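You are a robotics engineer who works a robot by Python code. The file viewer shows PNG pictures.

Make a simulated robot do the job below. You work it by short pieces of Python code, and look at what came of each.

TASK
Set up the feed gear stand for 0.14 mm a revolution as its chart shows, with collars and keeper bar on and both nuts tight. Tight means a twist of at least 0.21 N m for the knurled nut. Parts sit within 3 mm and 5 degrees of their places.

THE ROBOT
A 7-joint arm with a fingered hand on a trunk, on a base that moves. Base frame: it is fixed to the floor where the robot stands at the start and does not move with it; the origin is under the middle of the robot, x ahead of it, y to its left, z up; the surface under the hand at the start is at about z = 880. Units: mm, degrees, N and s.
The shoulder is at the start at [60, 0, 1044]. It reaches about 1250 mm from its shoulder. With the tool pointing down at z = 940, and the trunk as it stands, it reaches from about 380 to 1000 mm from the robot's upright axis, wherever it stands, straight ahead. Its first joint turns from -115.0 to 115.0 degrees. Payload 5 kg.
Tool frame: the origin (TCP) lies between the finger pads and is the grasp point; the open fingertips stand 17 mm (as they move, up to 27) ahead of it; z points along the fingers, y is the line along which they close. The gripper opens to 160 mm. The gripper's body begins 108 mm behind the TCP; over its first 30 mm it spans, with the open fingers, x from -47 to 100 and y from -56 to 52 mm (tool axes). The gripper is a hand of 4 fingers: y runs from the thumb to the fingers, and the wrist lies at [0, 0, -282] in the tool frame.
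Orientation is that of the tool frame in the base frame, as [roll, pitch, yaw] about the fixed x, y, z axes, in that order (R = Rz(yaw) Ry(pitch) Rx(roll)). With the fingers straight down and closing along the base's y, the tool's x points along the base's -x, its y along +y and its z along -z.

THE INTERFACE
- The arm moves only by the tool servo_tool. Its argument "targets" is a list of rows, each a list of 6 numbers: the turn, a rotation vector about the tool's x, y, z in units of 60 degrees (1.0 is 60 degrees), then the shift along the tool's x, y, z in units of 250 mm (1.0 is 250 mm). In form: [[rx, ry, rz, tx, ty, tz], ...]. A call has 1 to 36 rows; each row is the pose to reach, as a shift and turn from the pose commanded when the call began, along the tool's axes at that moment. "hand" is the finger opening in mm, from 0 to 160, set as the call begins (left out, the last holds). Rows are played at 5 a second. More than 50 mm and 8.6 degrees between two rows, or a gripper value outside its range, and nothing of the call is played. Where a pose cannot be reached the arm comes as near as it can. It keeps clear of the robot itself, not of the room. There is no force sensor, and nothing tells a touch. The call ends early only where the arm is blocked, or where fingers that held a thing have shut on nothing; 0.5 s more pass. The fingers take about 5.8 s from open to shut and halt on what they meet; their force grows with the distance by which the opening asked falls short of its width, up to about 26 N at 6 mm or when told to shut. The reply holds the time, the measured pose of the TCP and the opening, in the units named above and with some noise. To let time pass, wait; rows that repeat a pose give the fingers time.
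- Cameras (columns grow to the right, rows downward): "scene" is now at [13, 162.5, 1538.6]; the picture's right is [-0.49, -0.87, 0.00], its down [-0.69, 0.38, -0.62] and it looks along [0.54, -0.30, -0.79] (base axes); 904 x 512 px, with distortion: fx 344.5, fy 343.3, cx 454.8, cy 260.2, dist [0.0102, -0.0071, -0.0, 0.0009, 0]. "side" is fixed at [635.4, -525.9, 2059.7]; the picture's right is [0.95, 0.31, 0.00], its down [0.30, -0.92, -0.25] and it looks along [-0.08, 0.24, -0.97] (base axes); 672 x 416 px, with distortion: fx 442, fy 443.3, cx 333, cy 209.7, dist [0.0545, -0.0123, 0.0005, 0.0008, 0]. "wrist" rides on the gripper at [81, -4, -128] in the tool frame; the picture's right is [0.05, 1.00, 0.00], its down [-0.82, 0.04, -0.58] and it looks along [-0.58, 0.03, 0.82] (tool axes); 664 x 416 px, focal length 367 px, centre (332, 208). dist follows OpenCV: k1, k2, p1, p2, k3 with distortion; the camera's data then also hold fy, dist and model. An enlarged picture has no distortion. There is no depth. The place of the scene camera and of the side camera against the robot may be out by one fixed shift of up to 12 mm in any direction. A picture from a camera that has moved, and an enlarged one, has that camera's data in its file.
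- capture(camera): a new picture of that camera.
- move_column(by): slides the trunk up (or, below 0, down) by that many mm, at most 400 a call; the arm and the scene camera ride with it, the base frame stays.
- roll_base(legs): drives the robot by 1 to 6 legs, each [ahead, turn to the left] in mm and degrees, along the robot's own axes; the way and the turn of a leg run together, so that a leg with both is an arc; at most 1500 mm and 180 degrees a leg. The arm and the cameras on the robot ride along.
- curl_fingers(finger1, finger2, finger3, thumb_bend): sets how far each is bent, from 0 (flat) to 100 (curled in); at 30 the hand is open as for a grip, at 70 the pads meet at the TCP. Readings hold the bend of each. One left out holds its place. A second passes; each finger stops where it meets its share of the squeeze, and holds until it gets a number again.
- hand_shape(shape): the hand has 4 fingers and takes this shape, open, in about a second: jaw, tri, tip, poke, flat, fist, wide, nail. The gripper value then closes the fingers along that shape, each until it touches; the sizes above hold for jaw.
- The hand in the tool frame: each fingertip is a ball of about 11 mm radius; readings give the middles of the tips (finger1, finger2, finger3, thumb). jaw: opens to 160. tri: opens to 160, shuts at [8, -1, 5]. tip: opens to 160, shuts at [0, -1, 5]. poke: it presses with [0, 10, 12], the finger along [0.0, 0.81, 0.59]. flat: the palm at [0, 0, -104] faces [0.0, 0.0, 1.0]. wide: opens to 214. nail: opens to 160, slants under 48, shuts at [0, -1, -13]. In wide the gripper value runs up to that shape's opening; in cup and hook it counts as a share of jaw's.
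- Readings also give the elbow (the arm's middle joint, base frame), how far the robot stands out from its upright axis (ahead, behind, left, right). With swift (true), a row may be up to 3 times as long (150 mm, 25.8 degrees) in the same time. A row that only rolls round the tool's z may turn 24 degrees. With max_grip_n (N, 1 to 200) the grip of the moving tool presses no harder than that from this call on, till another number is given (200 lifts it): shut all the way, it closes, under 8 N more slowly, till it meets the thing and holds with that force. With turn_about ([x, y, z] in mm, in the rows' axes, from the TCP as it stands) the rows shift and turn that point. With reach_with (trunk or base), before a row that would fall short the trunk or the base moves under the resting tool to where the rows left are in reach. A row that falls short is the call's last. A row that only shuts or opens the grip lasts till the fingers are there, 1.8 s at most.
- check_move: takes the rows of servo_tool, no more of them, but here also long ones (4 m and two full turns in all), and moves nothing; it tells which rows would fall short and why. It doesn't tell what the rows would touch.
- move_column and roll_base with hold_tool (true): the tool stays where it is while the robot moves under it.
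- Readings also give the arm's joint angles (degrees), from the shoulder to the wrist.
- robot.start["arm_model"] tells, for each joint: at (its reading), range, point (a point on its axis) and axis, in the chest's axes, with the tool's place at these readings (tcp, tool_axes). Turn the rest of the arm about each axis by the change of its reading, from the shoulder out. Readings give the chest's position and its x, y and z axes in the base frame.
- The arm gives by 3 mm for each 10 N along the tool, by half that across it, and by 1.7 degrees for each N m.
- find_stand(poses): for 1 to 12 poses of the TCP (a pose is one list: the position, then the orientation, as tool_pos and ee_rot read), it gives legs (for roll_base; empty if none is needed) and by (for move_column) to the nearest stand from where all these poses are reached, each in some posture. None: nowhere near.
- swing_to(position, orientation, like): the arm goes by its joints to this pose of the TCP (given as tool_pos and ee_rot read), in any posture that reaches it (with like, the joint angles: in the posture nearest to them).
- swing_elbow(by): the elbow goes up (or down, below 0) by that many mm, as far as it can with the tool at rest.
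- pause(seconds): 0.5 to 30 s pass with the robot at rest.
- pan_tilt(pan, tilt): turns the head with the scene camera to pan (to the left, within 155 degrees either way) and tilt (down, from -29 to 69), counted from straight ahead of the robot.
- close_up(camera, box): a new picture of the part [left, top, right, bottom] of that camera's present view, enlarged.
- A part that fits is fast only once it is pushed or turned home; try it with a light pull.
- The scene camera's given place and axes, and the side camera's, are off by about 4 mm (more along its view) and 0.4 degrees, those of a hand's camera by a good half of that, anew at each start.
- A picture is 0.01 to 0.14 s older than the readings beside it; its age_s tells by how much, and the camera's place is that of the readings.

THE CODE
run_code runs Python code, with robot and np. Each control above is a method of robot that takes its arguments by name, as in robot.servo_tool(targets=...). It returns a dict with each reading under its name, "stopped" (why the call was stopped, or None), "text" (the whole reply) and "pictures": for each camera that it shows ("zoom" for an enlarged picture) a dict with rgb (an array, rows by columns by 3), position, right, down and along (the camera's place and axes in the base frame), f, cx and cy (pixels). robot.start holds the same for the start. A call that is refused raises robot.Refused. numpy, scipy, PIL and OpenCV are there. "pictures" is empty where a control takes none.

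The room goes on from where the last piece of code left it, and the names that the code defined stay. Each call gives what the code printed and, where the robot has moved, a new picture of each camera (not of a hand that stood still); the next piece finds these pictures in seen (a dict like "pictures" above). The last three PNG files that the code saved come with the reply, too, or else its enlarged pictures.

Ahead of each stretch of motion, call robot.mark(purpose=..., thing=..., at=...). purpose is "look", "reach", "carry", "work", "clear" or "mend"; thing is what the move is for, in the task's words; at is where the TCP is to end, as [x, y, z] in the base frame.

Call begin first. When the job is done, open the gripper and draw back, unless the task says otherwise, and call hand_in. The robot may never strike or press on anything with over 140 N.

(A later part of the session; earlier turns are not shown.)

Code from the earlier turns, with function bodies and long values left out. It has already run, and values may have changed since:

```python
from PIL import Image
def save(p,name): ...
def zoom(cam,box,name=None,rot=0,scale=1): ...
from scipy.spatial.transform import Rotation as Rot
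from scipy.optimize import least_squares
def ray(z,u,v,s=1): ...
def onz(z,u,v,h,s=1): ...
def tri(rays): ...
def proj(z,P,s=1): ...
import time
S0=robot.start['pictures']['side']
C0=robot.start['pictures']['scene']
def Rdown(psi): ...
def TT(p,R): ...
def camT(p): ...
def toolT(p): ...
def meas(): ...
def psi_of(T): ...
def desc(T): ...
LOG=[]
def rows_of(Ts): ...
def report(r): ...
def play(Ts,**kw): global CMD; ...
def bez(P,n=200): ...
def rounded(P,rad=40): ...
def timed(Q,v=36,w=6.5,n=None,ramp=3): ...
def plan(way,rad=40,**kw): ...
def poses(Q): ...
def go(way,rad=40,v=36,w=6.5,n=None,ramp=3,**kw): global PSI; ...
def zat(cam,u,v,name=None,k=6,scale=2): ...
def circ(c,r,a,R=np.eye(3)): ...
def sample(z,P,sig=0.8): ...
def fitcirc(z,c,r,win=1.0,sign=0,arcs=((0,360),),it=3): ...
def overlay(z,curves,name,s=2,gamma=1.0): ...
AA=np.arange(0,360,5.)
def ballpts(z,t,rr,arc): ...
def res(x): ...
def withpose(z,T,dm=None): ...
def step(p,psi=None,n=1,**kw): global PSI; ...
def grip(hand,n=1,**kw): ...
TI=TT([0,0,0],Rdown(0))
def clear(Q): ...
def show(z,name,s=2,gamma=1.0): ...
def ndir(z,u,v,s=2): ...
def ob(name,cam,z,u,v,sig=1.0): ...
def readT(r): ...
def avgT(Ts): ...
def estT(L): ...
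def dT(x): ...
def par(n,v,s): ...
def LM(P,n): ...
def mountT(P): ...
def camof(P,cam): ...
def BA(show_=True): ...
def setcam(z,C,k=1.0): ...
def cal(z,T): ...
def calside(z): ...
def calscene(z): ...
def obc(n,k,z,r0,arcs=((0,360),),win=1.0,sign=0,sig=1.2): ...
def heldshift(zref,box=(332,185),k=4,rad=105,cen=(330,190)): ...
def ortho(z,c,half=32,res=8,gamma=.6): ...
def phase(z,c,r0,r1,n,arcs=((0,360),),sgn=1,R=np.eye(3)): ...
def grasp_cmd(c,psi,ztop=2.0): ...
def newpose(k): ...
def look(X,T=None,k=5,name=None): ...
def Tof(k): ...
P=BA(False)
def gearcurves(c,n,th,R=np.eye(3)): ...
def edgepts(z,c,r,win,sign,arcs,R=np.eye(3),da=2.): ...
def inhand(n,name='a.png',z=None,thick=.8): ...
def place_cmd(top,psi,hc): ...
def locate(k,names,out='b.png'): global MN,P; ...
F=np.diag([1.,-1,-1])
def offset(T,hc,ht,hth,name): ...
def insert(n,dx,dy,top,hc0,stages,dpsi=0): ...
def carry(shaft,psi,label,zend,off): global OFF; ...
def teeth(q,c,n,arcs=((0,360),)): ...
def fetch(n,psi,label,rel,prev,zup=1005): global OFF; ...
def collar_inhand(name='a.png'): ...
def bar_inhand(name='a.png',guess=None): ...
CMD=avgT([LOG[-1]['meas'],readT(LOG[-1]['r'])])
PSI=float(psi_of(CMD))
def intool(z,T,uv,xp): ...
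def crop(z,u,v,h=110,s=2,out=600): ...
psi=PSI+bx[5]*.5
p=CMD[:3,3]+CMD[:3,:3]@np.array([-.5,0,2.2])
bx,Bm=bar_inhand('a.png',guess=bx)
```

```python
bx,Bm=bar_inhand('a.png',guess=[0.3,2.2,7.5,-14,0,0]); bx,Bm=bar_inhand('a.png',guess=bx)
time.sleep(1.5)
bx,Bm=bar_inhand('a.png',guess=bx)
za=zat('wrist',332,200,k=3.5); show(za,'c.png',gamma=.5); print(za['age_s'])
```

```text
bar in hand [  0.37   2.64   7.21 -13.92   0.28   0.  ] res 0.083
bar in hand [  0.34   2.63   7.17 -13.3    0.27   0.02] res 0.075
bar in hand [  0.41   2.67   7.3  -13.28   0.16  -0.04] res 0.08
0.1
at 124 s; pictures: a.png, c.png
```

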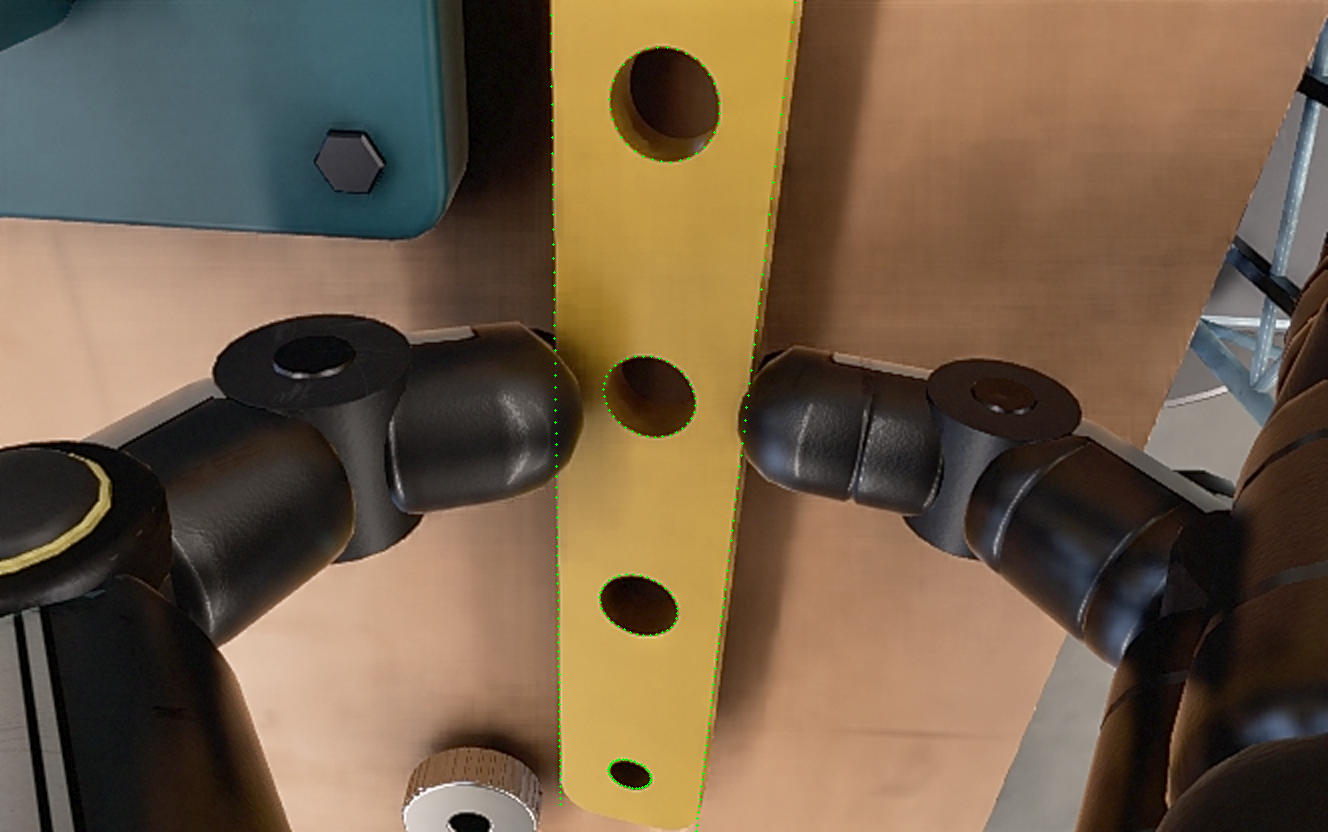

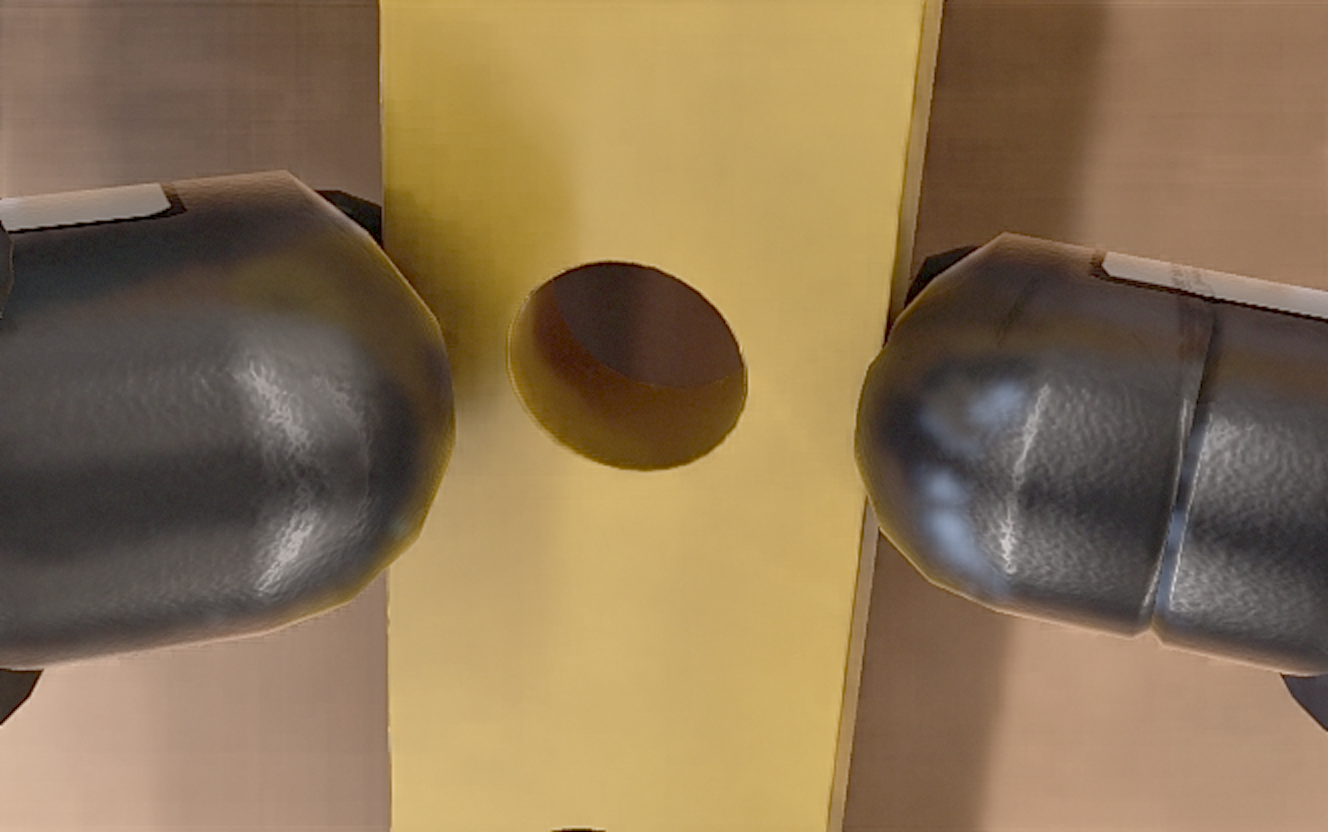

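```python
from scipy.spatial.transform import Slerp
FF=TT([0,0,0],F)
def barpath(way,Rend,H,rad,s0=0.,s1=1.,**kw):
    B0=CMD@H; Q=timed(rounded([list(B0[:3,3])+[0]]+[list(w)+[0] for w in way],rad),**kw)
    t=np.clip(((np.arange(len(Q))+1)/len(Q)-s0)/(s1-s0),0,1); t=t*t*(3-2*t)
    Rs=Slerp([0,1],Rot.from_matrix([B0[:3,:3],Rend]))(t).as_matrix()
    return [TT(q[:3],R)@np.linalg.inv(H) for q,R in zip(Q,Rs)]
H=FF@Bm; B0=CMD@H; m=LM(P,'MIDt'); Rbar=Rot.from_euler('z',-90+P['stand'][2],degrees=True).as_matrix()
Ts=barpath([[B0[0,3],B0[1,3],990],[m[0]-.3,m[1]+.3,990],[m[0]-.3,m[1]+.3,968.5]],Rbar,H,[28,16],s0=.15,s1=.7,v=14,ramp=5)
c=robot.check_move(targets=rows_of(Ts))['text']; print(len(Ts),c); print(desc(Ts[-1]))
for Tt in Ts[::2]: print((Tt@H)[:3,3])
assert c.startswith('every')
r=play(Ts,max_grip_n=13)
bx,Bm=bar_inhand('a.png',guess=bx); zc=zat('scene',512,215,'c.png',k=5); zs=zat('side',308,205,'b.png',k=3.6)
```

```text
23 every row is in reach
fingertips at the last pose, as now bent (base frame): [[366.0, -286.0, 937.0], [447.0, -256.0, 968.0], [379.0, -226.0, 935.0], [492.0, -255.0, 979.0]]
p=[ 470.32 -255.44  960.78] psi=-89.95 zaxis_deg=[13.16 -0.14]
[ 393.06 -108.6   899.87]
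[ 393.06 -108.6   911.56]
[ 393.06 -108.6   934.96]
[ 393.08 -108.64  964.2 ]
[ 399.75 -121.21  987.7 ]
[ 413.34 -146.79  990.  ]
[ 427.06 -172.62  990.  ]
[ 440.77 -198.45  990.  ]
[ 454.49 -224.28  990.  ]
[ 467.44 -248.67  988.66]
[ 471.24 -255.81  974.35]
[ 471.24 -255.82  968.5 ]
t 128.7 stopped None gap 21.1 tips [[30.3, 107.2, -1.4], [-0.5, 20.1, -11.7], [-29.8, 95.0, 4.2], [-0.4, -25.1, -13.7]] bend [16.0, 70.0, 27.0, 54.0]
 read [469.2, -255.4, 960.7] [-166.4, -0.3, -90.1] q [13.8, 4.5, -23.6, 132.3, 17.7, 33.8, 128.9] chest [-0.2, -0.4, 1043.9]
 cmd  p=[ 470.32 -255.44  960.78] psi=-89.95 zaxis_deg=[13.16 -0.14]
 meas p=[ 471.81 -256.22  961.98] psi=-90.13 zaxis_deg=[13.39 -0.19]  d [ 1.49 -0.79  1.2 ]
bar in hand [  0.35   2.5    6.96 -11.06   0.25  -0.01] res 0.07
at 129 s; pictures: scene, wrist, side, a.png, c.png, b.png
```

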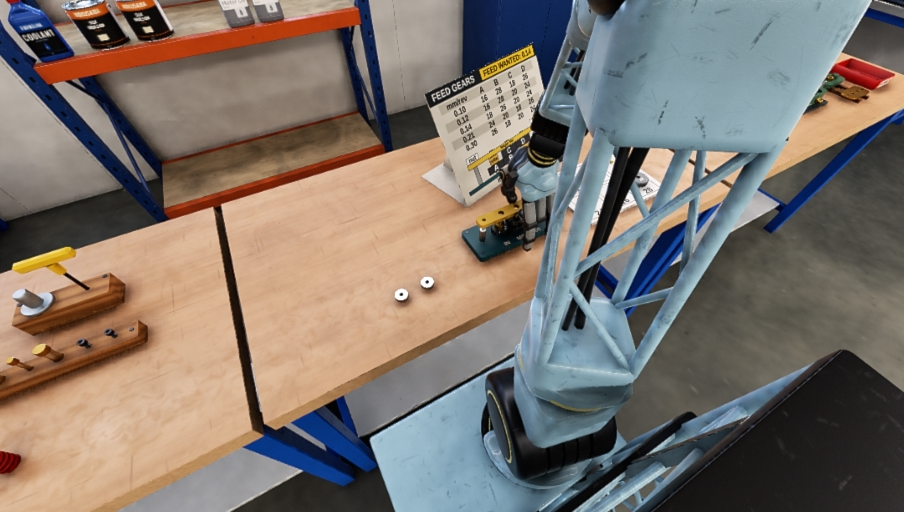

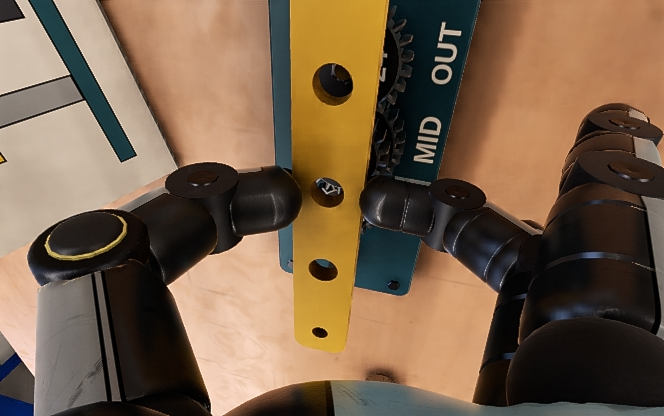

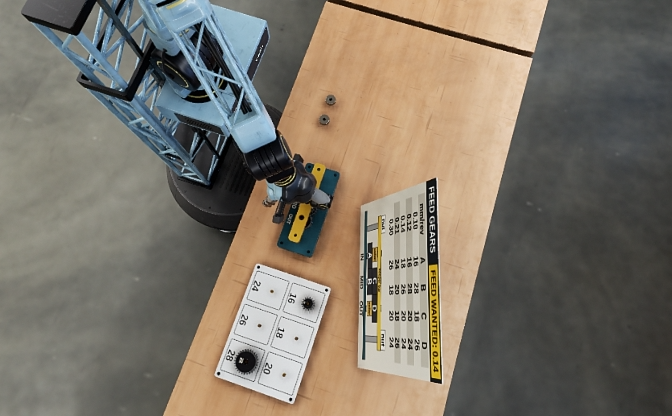

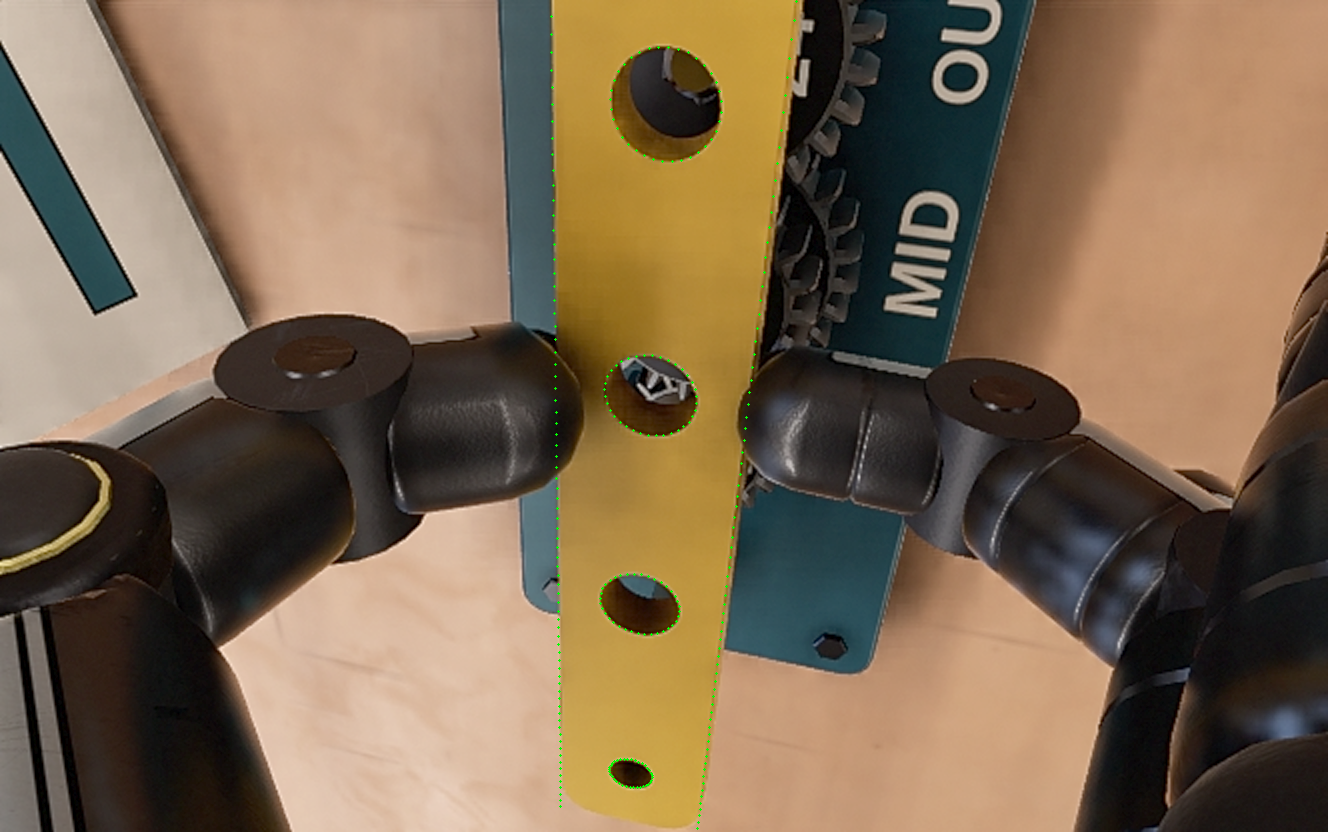

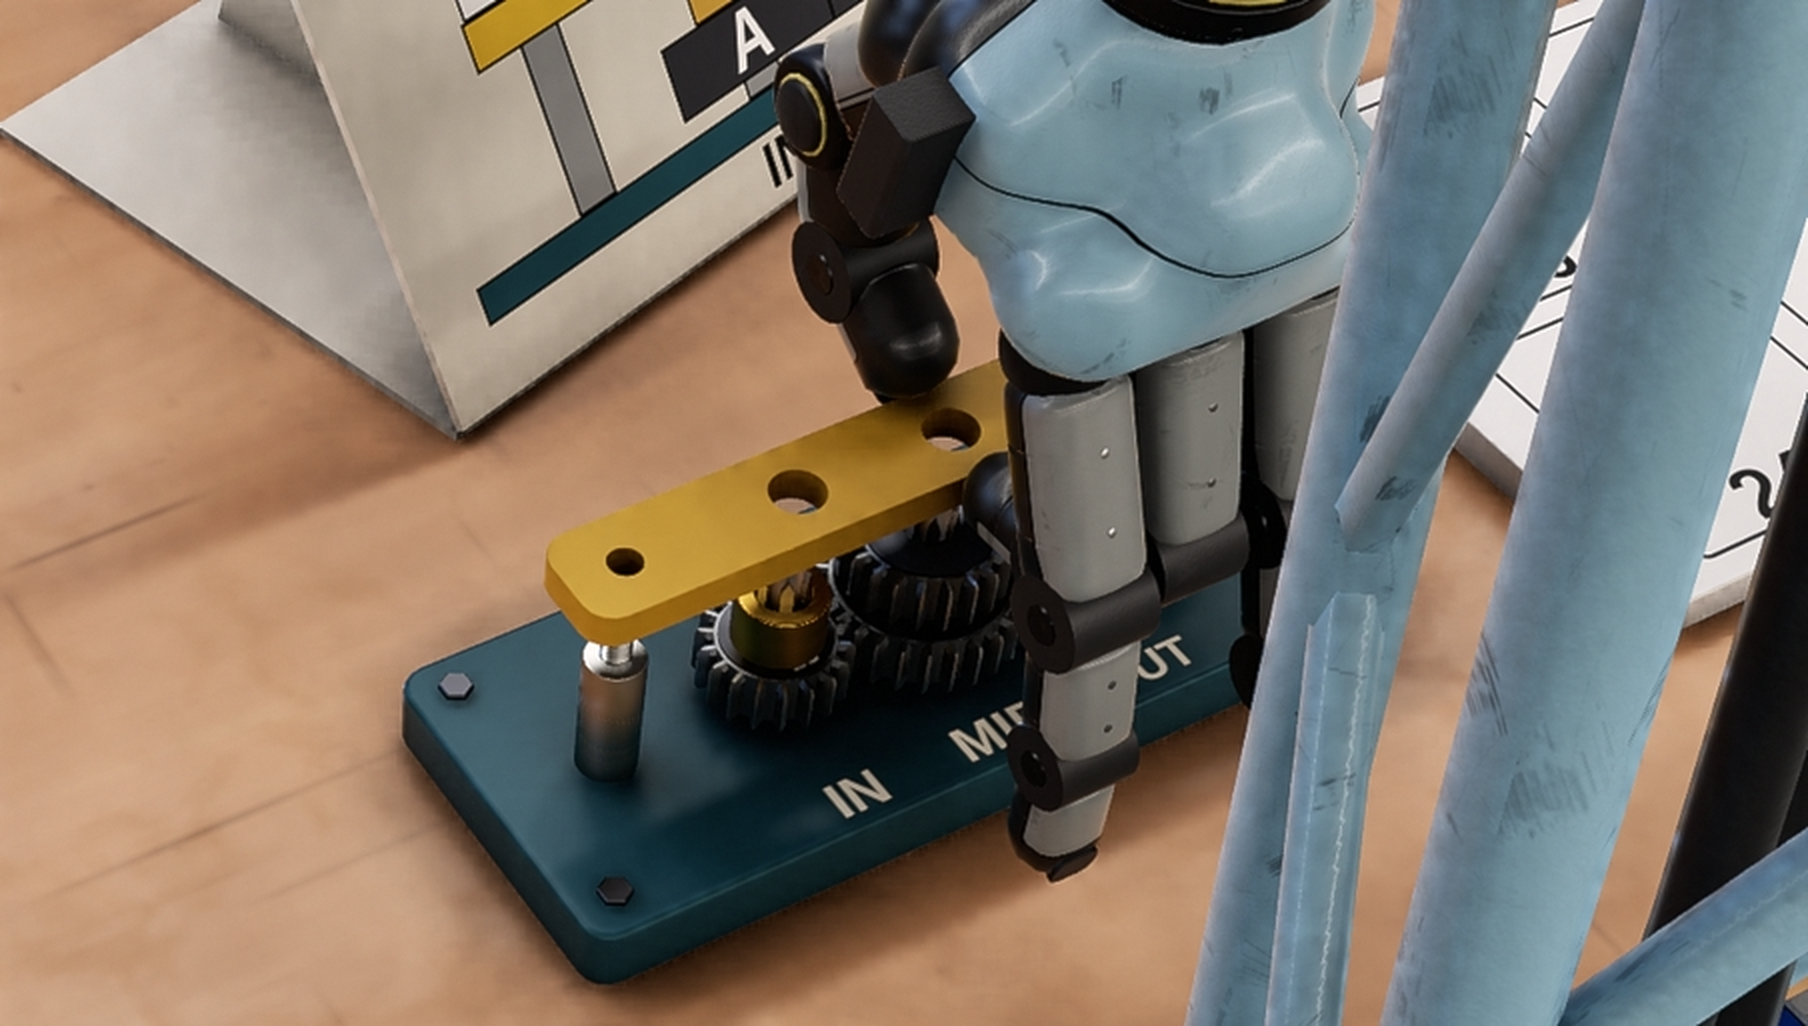

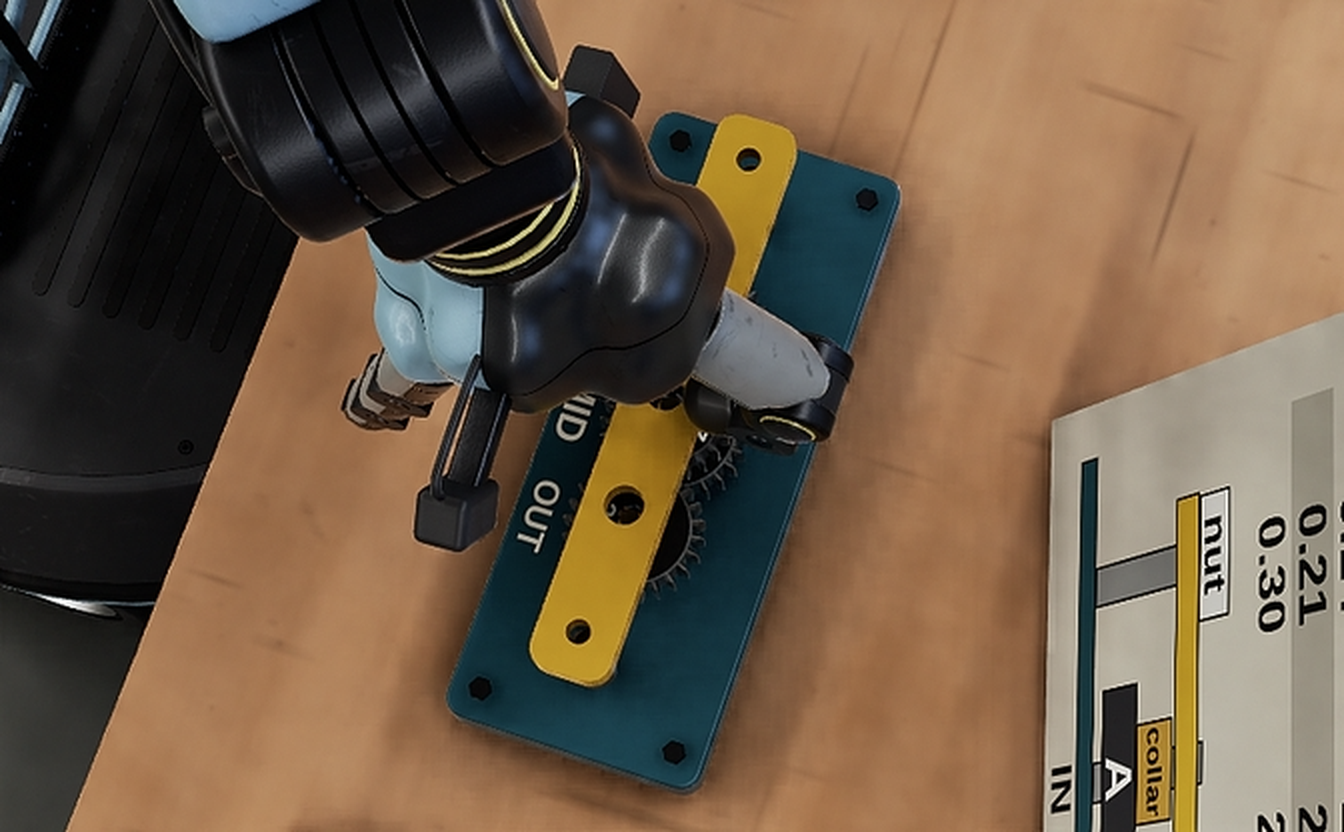

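```python
def yel(q):
    q=dict(q); im=q['rgb'].astype(float); y=(np.minimum(im[...,0],im[...,1]*1.35)-im[...,2]*1.0).clip(0,255); q['rgb']=np.repeat(y[...,None],3,-1); return q
def lookfix(cam,X,k=6):
    if cam=='side':
        u,v=proj(calside(S0),X); return calside(zat('side',u,v,k=k))
    u,v=proj(calscene(C0),X); return calscene(zat('scene',u,v,k=k))
def bar_world(Bw,feats,name='a.png'):
    Es=[];qs={}
    for cam,s,r0 in feats:
        c0=(Bw@[s,0,0,1])[:3]; q=lookfix(cam,c0); qy=yel(q); c,rr,e=fitcirc(qy,c0,r0,win=1.8,sign=1,it=4); E,a=edgepts(qy,c,rr,.6,1,((0,360),),da=6.); Es.append((s,r0,q['position'],E-q['position'],q))
    def rs(x):
        Bn=Bw@dT(x); nn=Bn[:3,2]; out=[]
        for s,r0,o,D,_ in Es:
            cc=(Bn@[s,0,0,1])[:3]; X=o+D*(((cc-o)@nn)/(D@nn))[:,None]; out.append(np.linalg.norm(X-cc,axis=1)-r0-x[6])
        return np.concatenate(out)
    f=least_squares(rs,np.zeros(7)); f=least_squares(rs,f.x,loss='cauchy',f_scale=.15); Bn=Bw@dT(f.x)
    print('bar',Bn[:3,3],'rot vs goal',np.degrees(Rot.from_matrix(Rbar.T@Bn[:3,:3]).as_rotvec()),'res',np.median(np.abs(f.fun)).round(3),'to go',LM(P,'MIDt')-Bn[:3,3])
    tiles=[]; L=np.linspace(-100,100,60)
    for s,r0,o,D,q in Es:
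        overlay(q,[circ((Bn@[s,0,0,1])[:3],r0+0*AA[::3],AA[::3],Bn[:3,:3])]+[np.stack([L,0*L+w,0*L+h],1)@Bn[:3,:3].T+Bn[:3,3] for w,h in ((-15,0),(15,0),(-15,-10))]+[circ(LM(P,b),4.5+0*AA[::6],AA[::6]) for b in ('b00','b01','b10','b11')],name,s=2)
        u,v=proj(q,(Bn@[s,0,0,1])[:3],2); tiles.append(np.array(Image.open(name).crop((int(u)-250,int(v)-250,int(u)+250,int(v)+450))))
    Image.fromarray(np.concatenate(tiles[:4],1)).save(name); return Bn
Te=estT(LOG[-1]); Bw=Te@FF@Bm; print('by hand camera',Bw[:3,3],np.degrees(Rot.from_matrix(Rbar.T@Bw[:3,:3]).as_rotvec()))
feats=[('side',92,4.5),('side',-92,4.5),('scene',-92,4.5),('scene',-44,7.2),('side',44,7.2),('scene',0,7.2)]
Bw=bar_world(Bw,feats); Bw=bar_world(Bw,feats)
for cam in ('side','scene'):
    for b in (('b00','b10','b01','b11') if cam=='side' else ('b00','b10')):
        q=lookfix(cam,LM(P,b)); c,rr,e=fitcirc(q,LM(P,b),4.2,win=1.2); print(cam,b,c-LM(P,b),rr,e)
```

```text
by hand camera [ 471.25 -256.01  968.5 ] [ 2.4   0.03 -0.07]
bar [ 470.98 -256.2   968.65] rot vs goal [ 2.06  0.18 -0.08] res 0.125 to go [  0.55   0.08 -20.09]
bar [ 471.02 -256.25  968.64] rot vs goal [ 1.95  0.04 -0.1 ] res 0.116 to go [  0.52   0.13 -20.07]
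side b00 [ 0.24 -0.15  0.  ] 4.337 0.217
side b10 [ 0.27 -0.19  0.  ] 4.331 0.162
side b01 [ 0.28 -0.19  0.  ] 4.18 0.139
side b11 [ 0.16 -0.15  0.  ] 4.137 0.134
scene b00 [-0.12 -0.01  0.  ] 4.126 0.155
scene b10 [0.05 0.08 0.  ] 3.688 0.119
at 129 s; pictures: a.png
```

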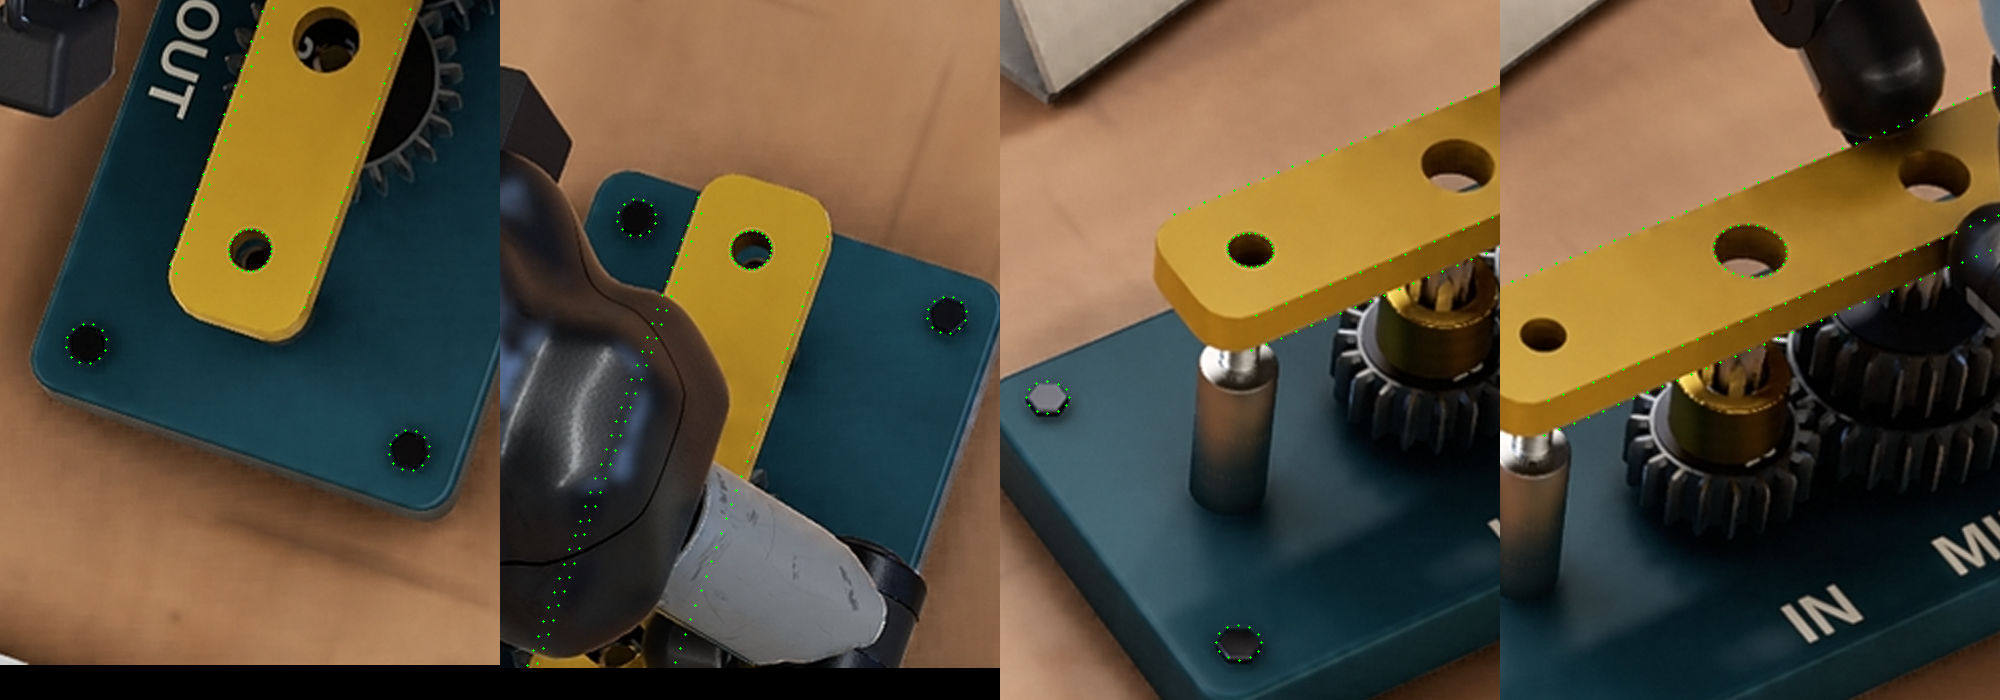

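```python
m=LM(P,'MIDt'); Bw[:3,3]-=[.1,-.08,0]; H=np.linalg.inv(CMD)@Bw
Ts=barpath([[m[0],m[1],966.5],[m[0],m[1],963.8]],Rbar,H,1,s1=.7,v=2,ramp=1); r=play(Ts)
Bw=bar_world(CMD@H,feats); Bw[:3,3]-=[.1,-.08,0]; d=m-Bw[:3,3]
if np.abs(d[:2]).max()<1.3 and not r['stopped']:
    rv=Rot.from_matrix(Rbar.T@Bw[:3,:3]).as_rotvec()*[0,0,1]
    Bw[:3,:3]=Rbar@Rot.from_rotvec(rv).as_matrix(); H=np.linalg.inv(CMD)@Bw; xy=Bw[:2,3]+d[:2]*.8
    Ts=barpath([[*xy,Bw[2,3]-.6],[*xy,946.6]],Rbar,H,.5,s1=.25,v=2.6,ramp=2); r=play(Ts)
    Bw=bar_world(CMD@H,feats); bx,Bm=bar_inhand('b.png',guess=bx); zc=zat('scene',505,225,'c.png')
```

```text
t 129.6 stopped None gap 21.1 tips [[30.3, 107.2, -1.4], [-0.5, 20.1, -11.7], [-29.8, 95.0, 4.2], [-0.4, -25.1, -13.7]] bend [16.0, 70.0, 27.0, 54.0]
 read [470.2, -255.5, 956.8] [-168.7, -0.2, -89.7] q [13.2, 5.8, -23.5, 131.4, 15.8, 35.1, 130.9] chest [-0.2, -0.3, 1043.9]
 cmd  p=[ 470.67 -255.39  955.97] psi=-89.84 zaxis_deg=[11.25 -0.16]
 meas p=[ 471.28 -254.65  955.5 ] psi=-89.47 zaxis_deg=[11.3  -0.05]  d [ 0.61  0.74 -0.46]
bar [ 472.42 -255.39  963.51] rot vs goal [-1.15  0.07  0.39] res 0.118 to go [ -0.88  -0.73 -14.95]
t 131.6 stopped None gap 21.1 tips [[30.3, 107.2, -1.4], [-0.5, 20.1, -11.7], [-29.8, 95.0, 4.2], [-0.4, -25.1, -13.7]] bend [16.0, 70.0, 27.0, 54.0]
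 read [471.2, -256.3, 939.4] [-168.6, -0.2, -90.1] q [13.7, 7.4, -23.3, 132.1, 17.7, 33.0, 129.2] chest [-0.1, -0.4, 1043.9]
 cmd  p=[ 470.05 -256.03  939.06] psi=-90.23 zaxis_deg=[11.25 -0.24]
 meas p=[ 471.37 -256.16  939.1 ] psi=-90.00 zaxis_deg=[11.32 -0.16]  d [ 1.32 -0.13  0.04]
bar [ 471.91 -255.93  946.73] rot vs goal [-1.18  0.48  0.02] res 0.145 to go [-0.37 -0.19  1.83]
bar in hand [  0.41   2.33   7.03 -12.11   0.45   0.02] res 0.053
at 132 s; pictures: scene, wrist, side, a.png, b.png, c.png
```

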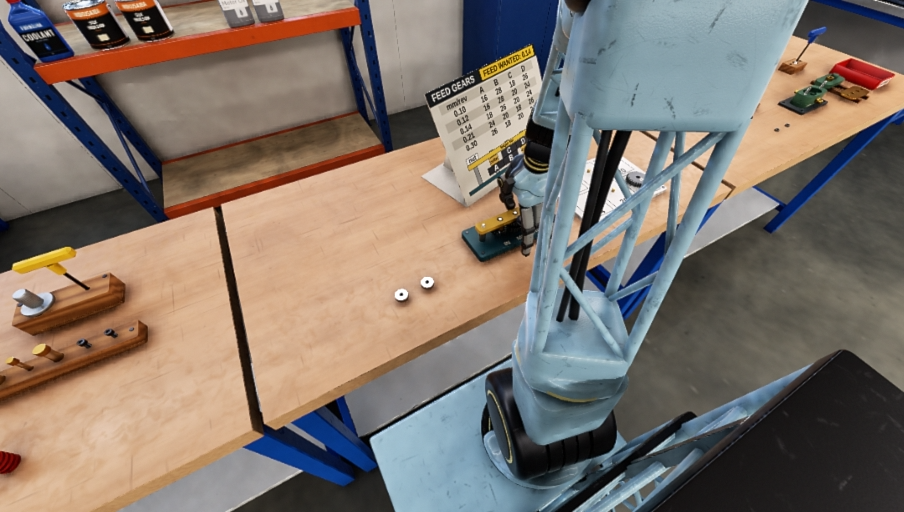

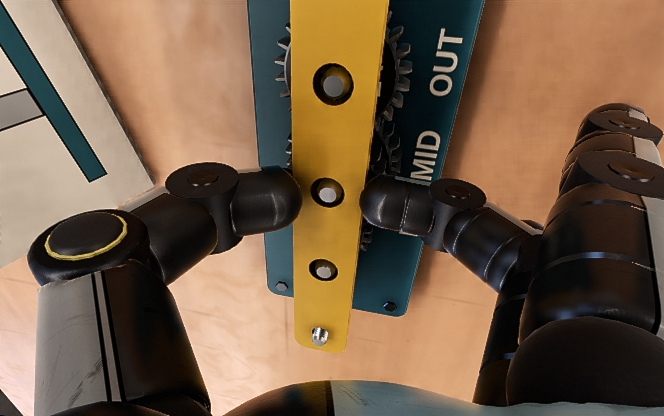

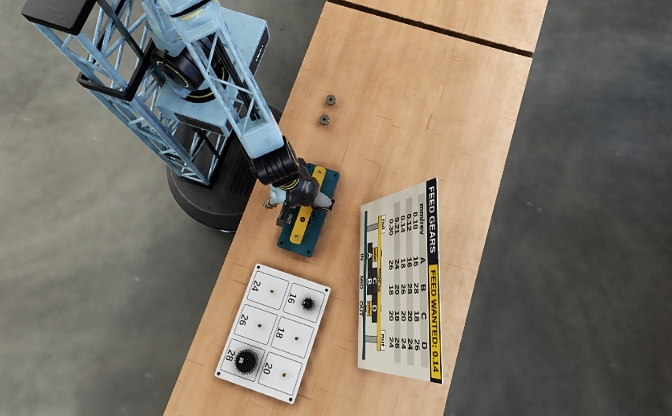

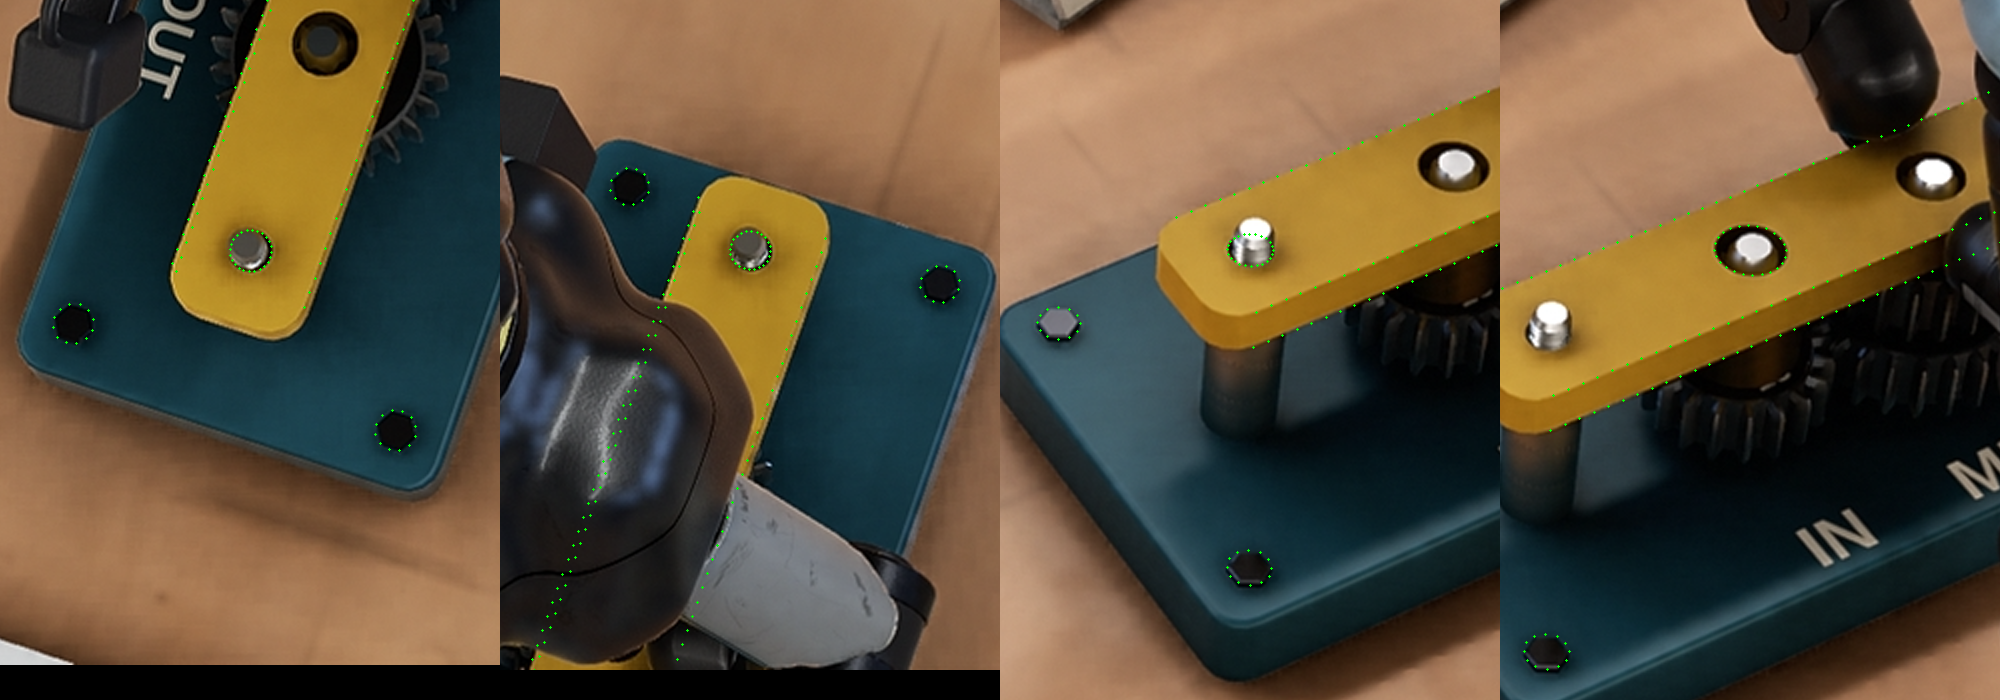

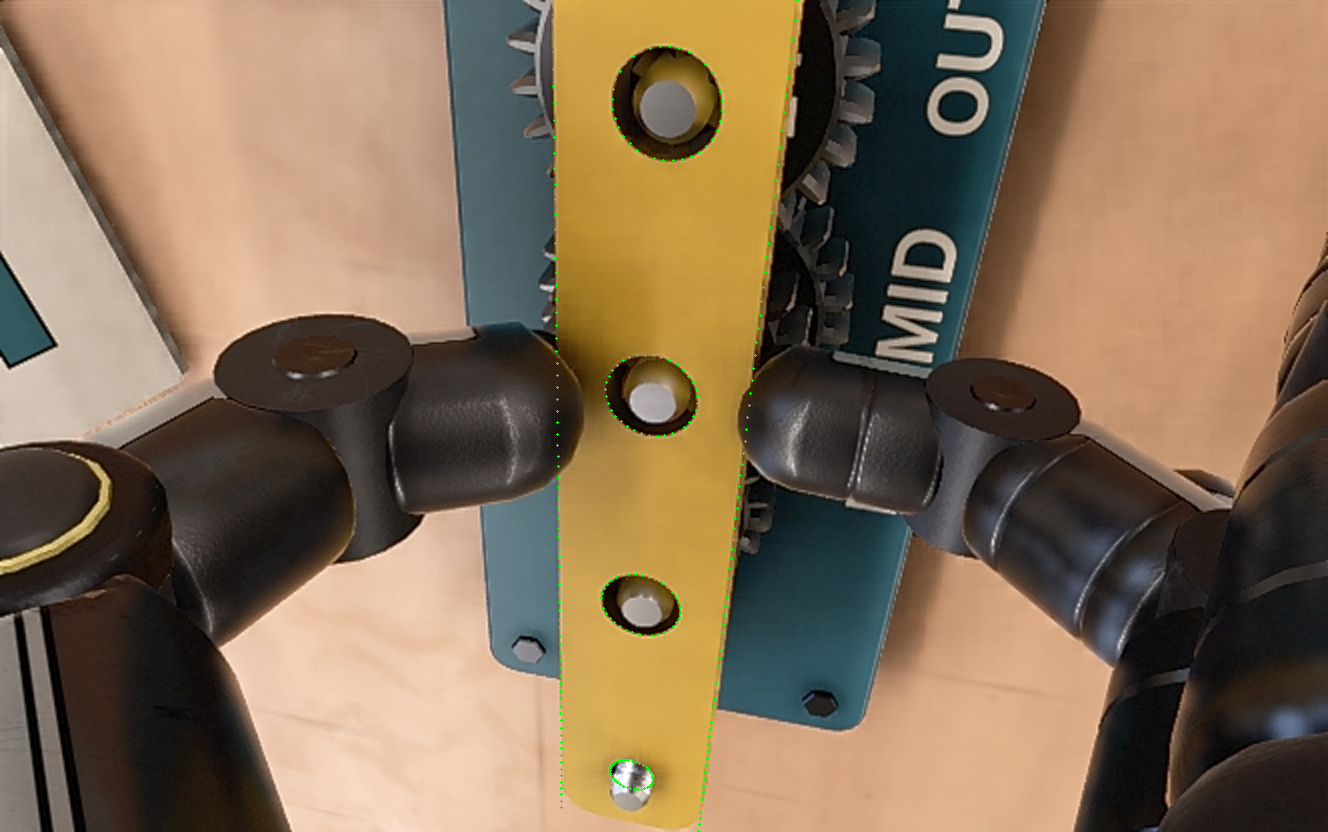

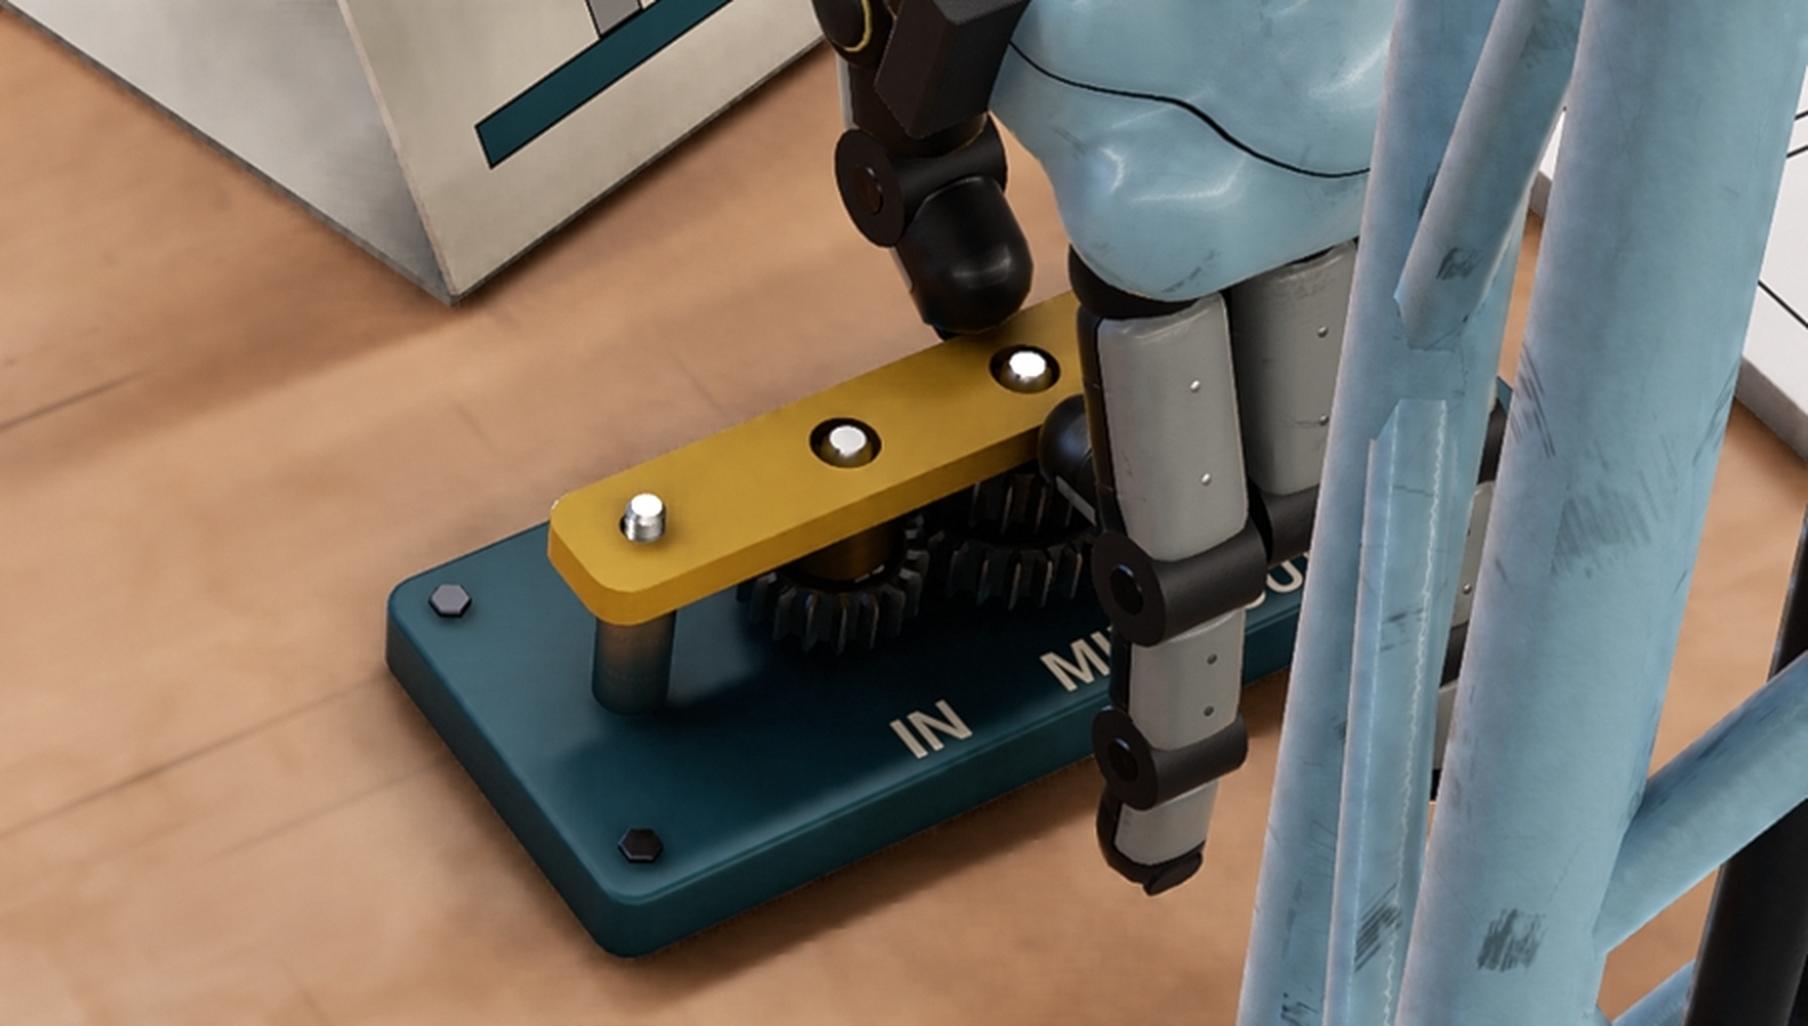

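```python
Rt=CMD[:3,:3].copy(); PSI=float(psi_of(CMD)); p0=CMD[:3,3].copy()
tilt=Rot.from_matrix(Rt@Rdown(PSI).T).as_rotvec()
n1=LM(P,'nut1'); OFF=np.array([.6,-.3,0.]); psi=100.
g=n1+Rdown(psi)@np.array([0,.5,0])-OFF; g[2]=880.2
way=[[p0[0],p0[1],985,PSI],[g[0],g[1],965,psi-8],[*g,psi]]
Q=plan(way,rad=[18,45],v=24,w=8.2,ramp=3)
Ts=[TT(q[:3],Rot.from_rotvec(tilt*max(0,1-(i+1)/4)).as_matrix()@Rdown(q[3])) for i,q in enumerate(Q)]
def maxstep(Ts):
    A=[CMD]+Ts; return max(np.degrees(Rot.from_matrix(a[:3,:3].T@b[:3,:3]).magnitude()) for a,b in zip(A,A[1:]))
c=robot.check_move(targets=rows_of(Ts))['text']; print(len(Ts),maxstep(Ts),clear(Q),c); print(Q[:7],Q[-8:])
assert c.startswith('every') and maxstep(Ts)<8.6 and len(Ts)<=36
robot.mark(purpose='clear',thing='keeper bar',at=[float(p0[0]),float(p0[1]),975.]); grip(41)
zs=zat('side',308,205,k=3.6)
robot.mark(purpose='reach',thing='first knurled nut',at=[float(x) for x in g])
r=play(Ts); PSI=psi; print(r['text'])
def nut_inhand(name='a.png',guess=(0,.5,14.8)):
    z=zat('wrist',332,203,k=3.6); q=cal(z,TI)
    c,rr,e=fitcirc(q,guess,4.9,win=2.,sign=1,it=4)
    c1,r1,e1=fitcirc(q,c,14.6,win=.9,arcs=((125,235),(-55,55)))
    print('nut bore',c,rr,e,'rim',c1,r1,e1)
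    overlay(q,[circ(c1,r1+0*AA,AA),circ(c,rr+0*AA[::2],AA[::2]),circ(c1-[0,0,10],15+0*AA,AA)],name,gamma=.7); return c1,r1,z
hc,rr,zh=nut_inhand(); zs=zat('side',308,208,'c.png',k=4.5)
```

```text
29 8.606847718786371 63.96448545941198 would fall short: row 25, 26, 27, 28, 29 (row 25: the arm would meet the robot's body; short by 9.0 mm and 179.0 degrees; another posture of the arm reaches the last pose; with reach_with the robot looks for a place from which the rows are in reach)
fingertips at the last pose, as now bent (base frame): [[526.0, 58.0, 882.0], [447.0, 13.0, 892.0], [525.0, -3.0, 877.0], [401.0, 5.0, 893.0]]
[[ 470.05 -256.03  943.09  -90.23]
 [ 470.05 -256.03  955.19  -90.23]
 [ 469.84 -254.77  975.21  -89.37]
 [ 467.87 -242.91  983.66  -81.23]
 [ 465.87 -230.84  983.11  -72.97]
 [ 463.86 -218.78  982.2   -64.7 ]
 [ 461.86 -206.72  981.29  -56.43]] [[431.84 -25.82 967.21  67.58]
 [429.9  -14.13 963.66  75.85]
 [428.04  -2.96 956.34  84.12]
 [426.4    6.92 940.39  92.33]
 [425.91   9.87 916.5   96.58]
 [425.91   9.87 896.33  98.48]
 [425.91   9.87 884.23  99.62]
 [425.91   9.87 880.2  100.  ]]
Traceback (most recent call last):
  File "code62", line 12, in <module>
    assert c.startswith('every') and maxstep(Ts)<8.6 and len(Ts)<=36
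           ^^^^^^^^^^^^^^^^^^^^^^^^^^^^^^^^^^^^^^^^^^^^^^^^^^^^^^^^^
AssertionError
at 132 s; pictures: scene, wrist, side
```

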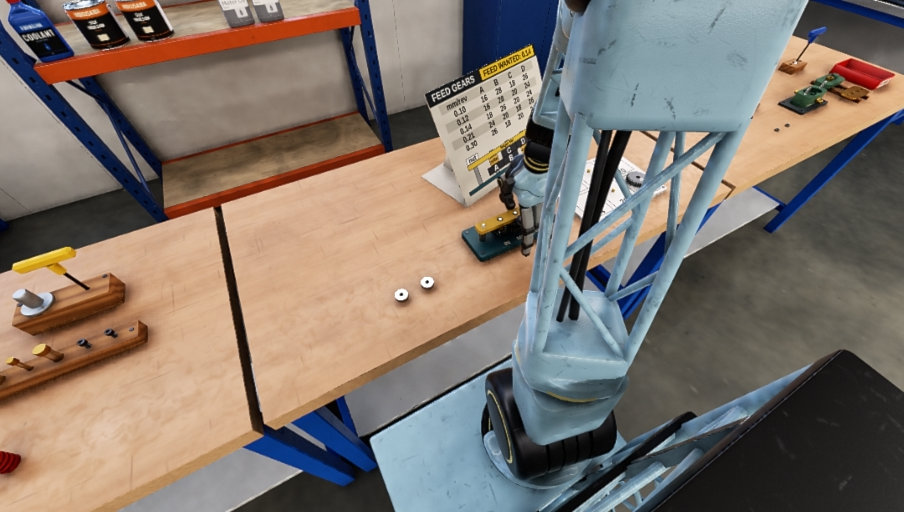

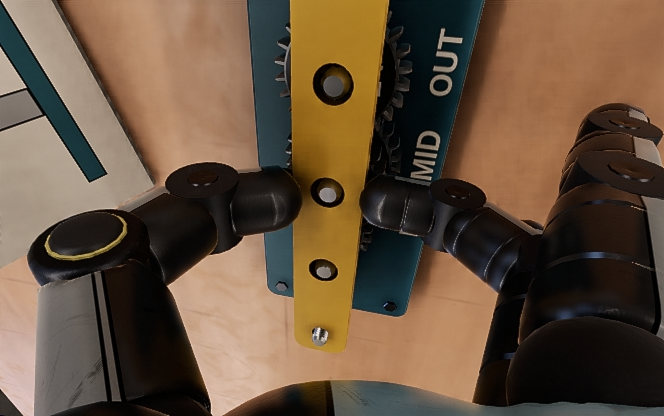

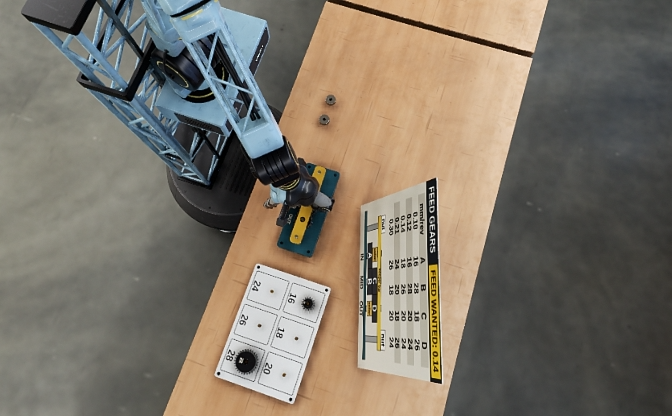

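```python
import inspect
print(desc(CMD), PSI)
print(LOG[-1]['r']['text'])
```

```text
p=[ 470.05 -256.03  939.06] psi=-90.23 zaxis_deg=[11.25 -0.24] -90.2299851070301
time: 131.6
tool_pos: [471.2, -256.3, 939.4]
ee_rot: [-168.6, -0.2, -90.1]
finger_gap: 21.1
shape: nail
bend: [16.0, 70.0, 27.0, 54.0]
fingertips: [[30.3, 107.2, -1.4], [-0.5, 20.1, -11.7], [-29.8, 95.0, 4.2], [-0.4, -25.1, -13.7]]
joint angles: [13.7, 7.4, -23.3, 132.1, 17.7, 33.0, 129.2]
elbow: [158.1, -41.7, 1531.0]
joints allow a turn about the tool's z of: [60.0, -130.0]
trunk travel left (down, up): [-399.0, 591.0]
robot x, y, heading: [-3.2, 1.3, 0.0]
stands out: [549.0, 310.0, 350.0, 363.0]
chest position: [-0.1, -0.4, 1043.9]
chest axes: [[1.0, 0.0, -0.0002], [0.0, 1.0, 0.0001], [0.0002, -0.0001, 1.0]]
head pan, tilt: [-29.2, 51.8]
at 132 s; pictures: none, as the robot has not moved
```

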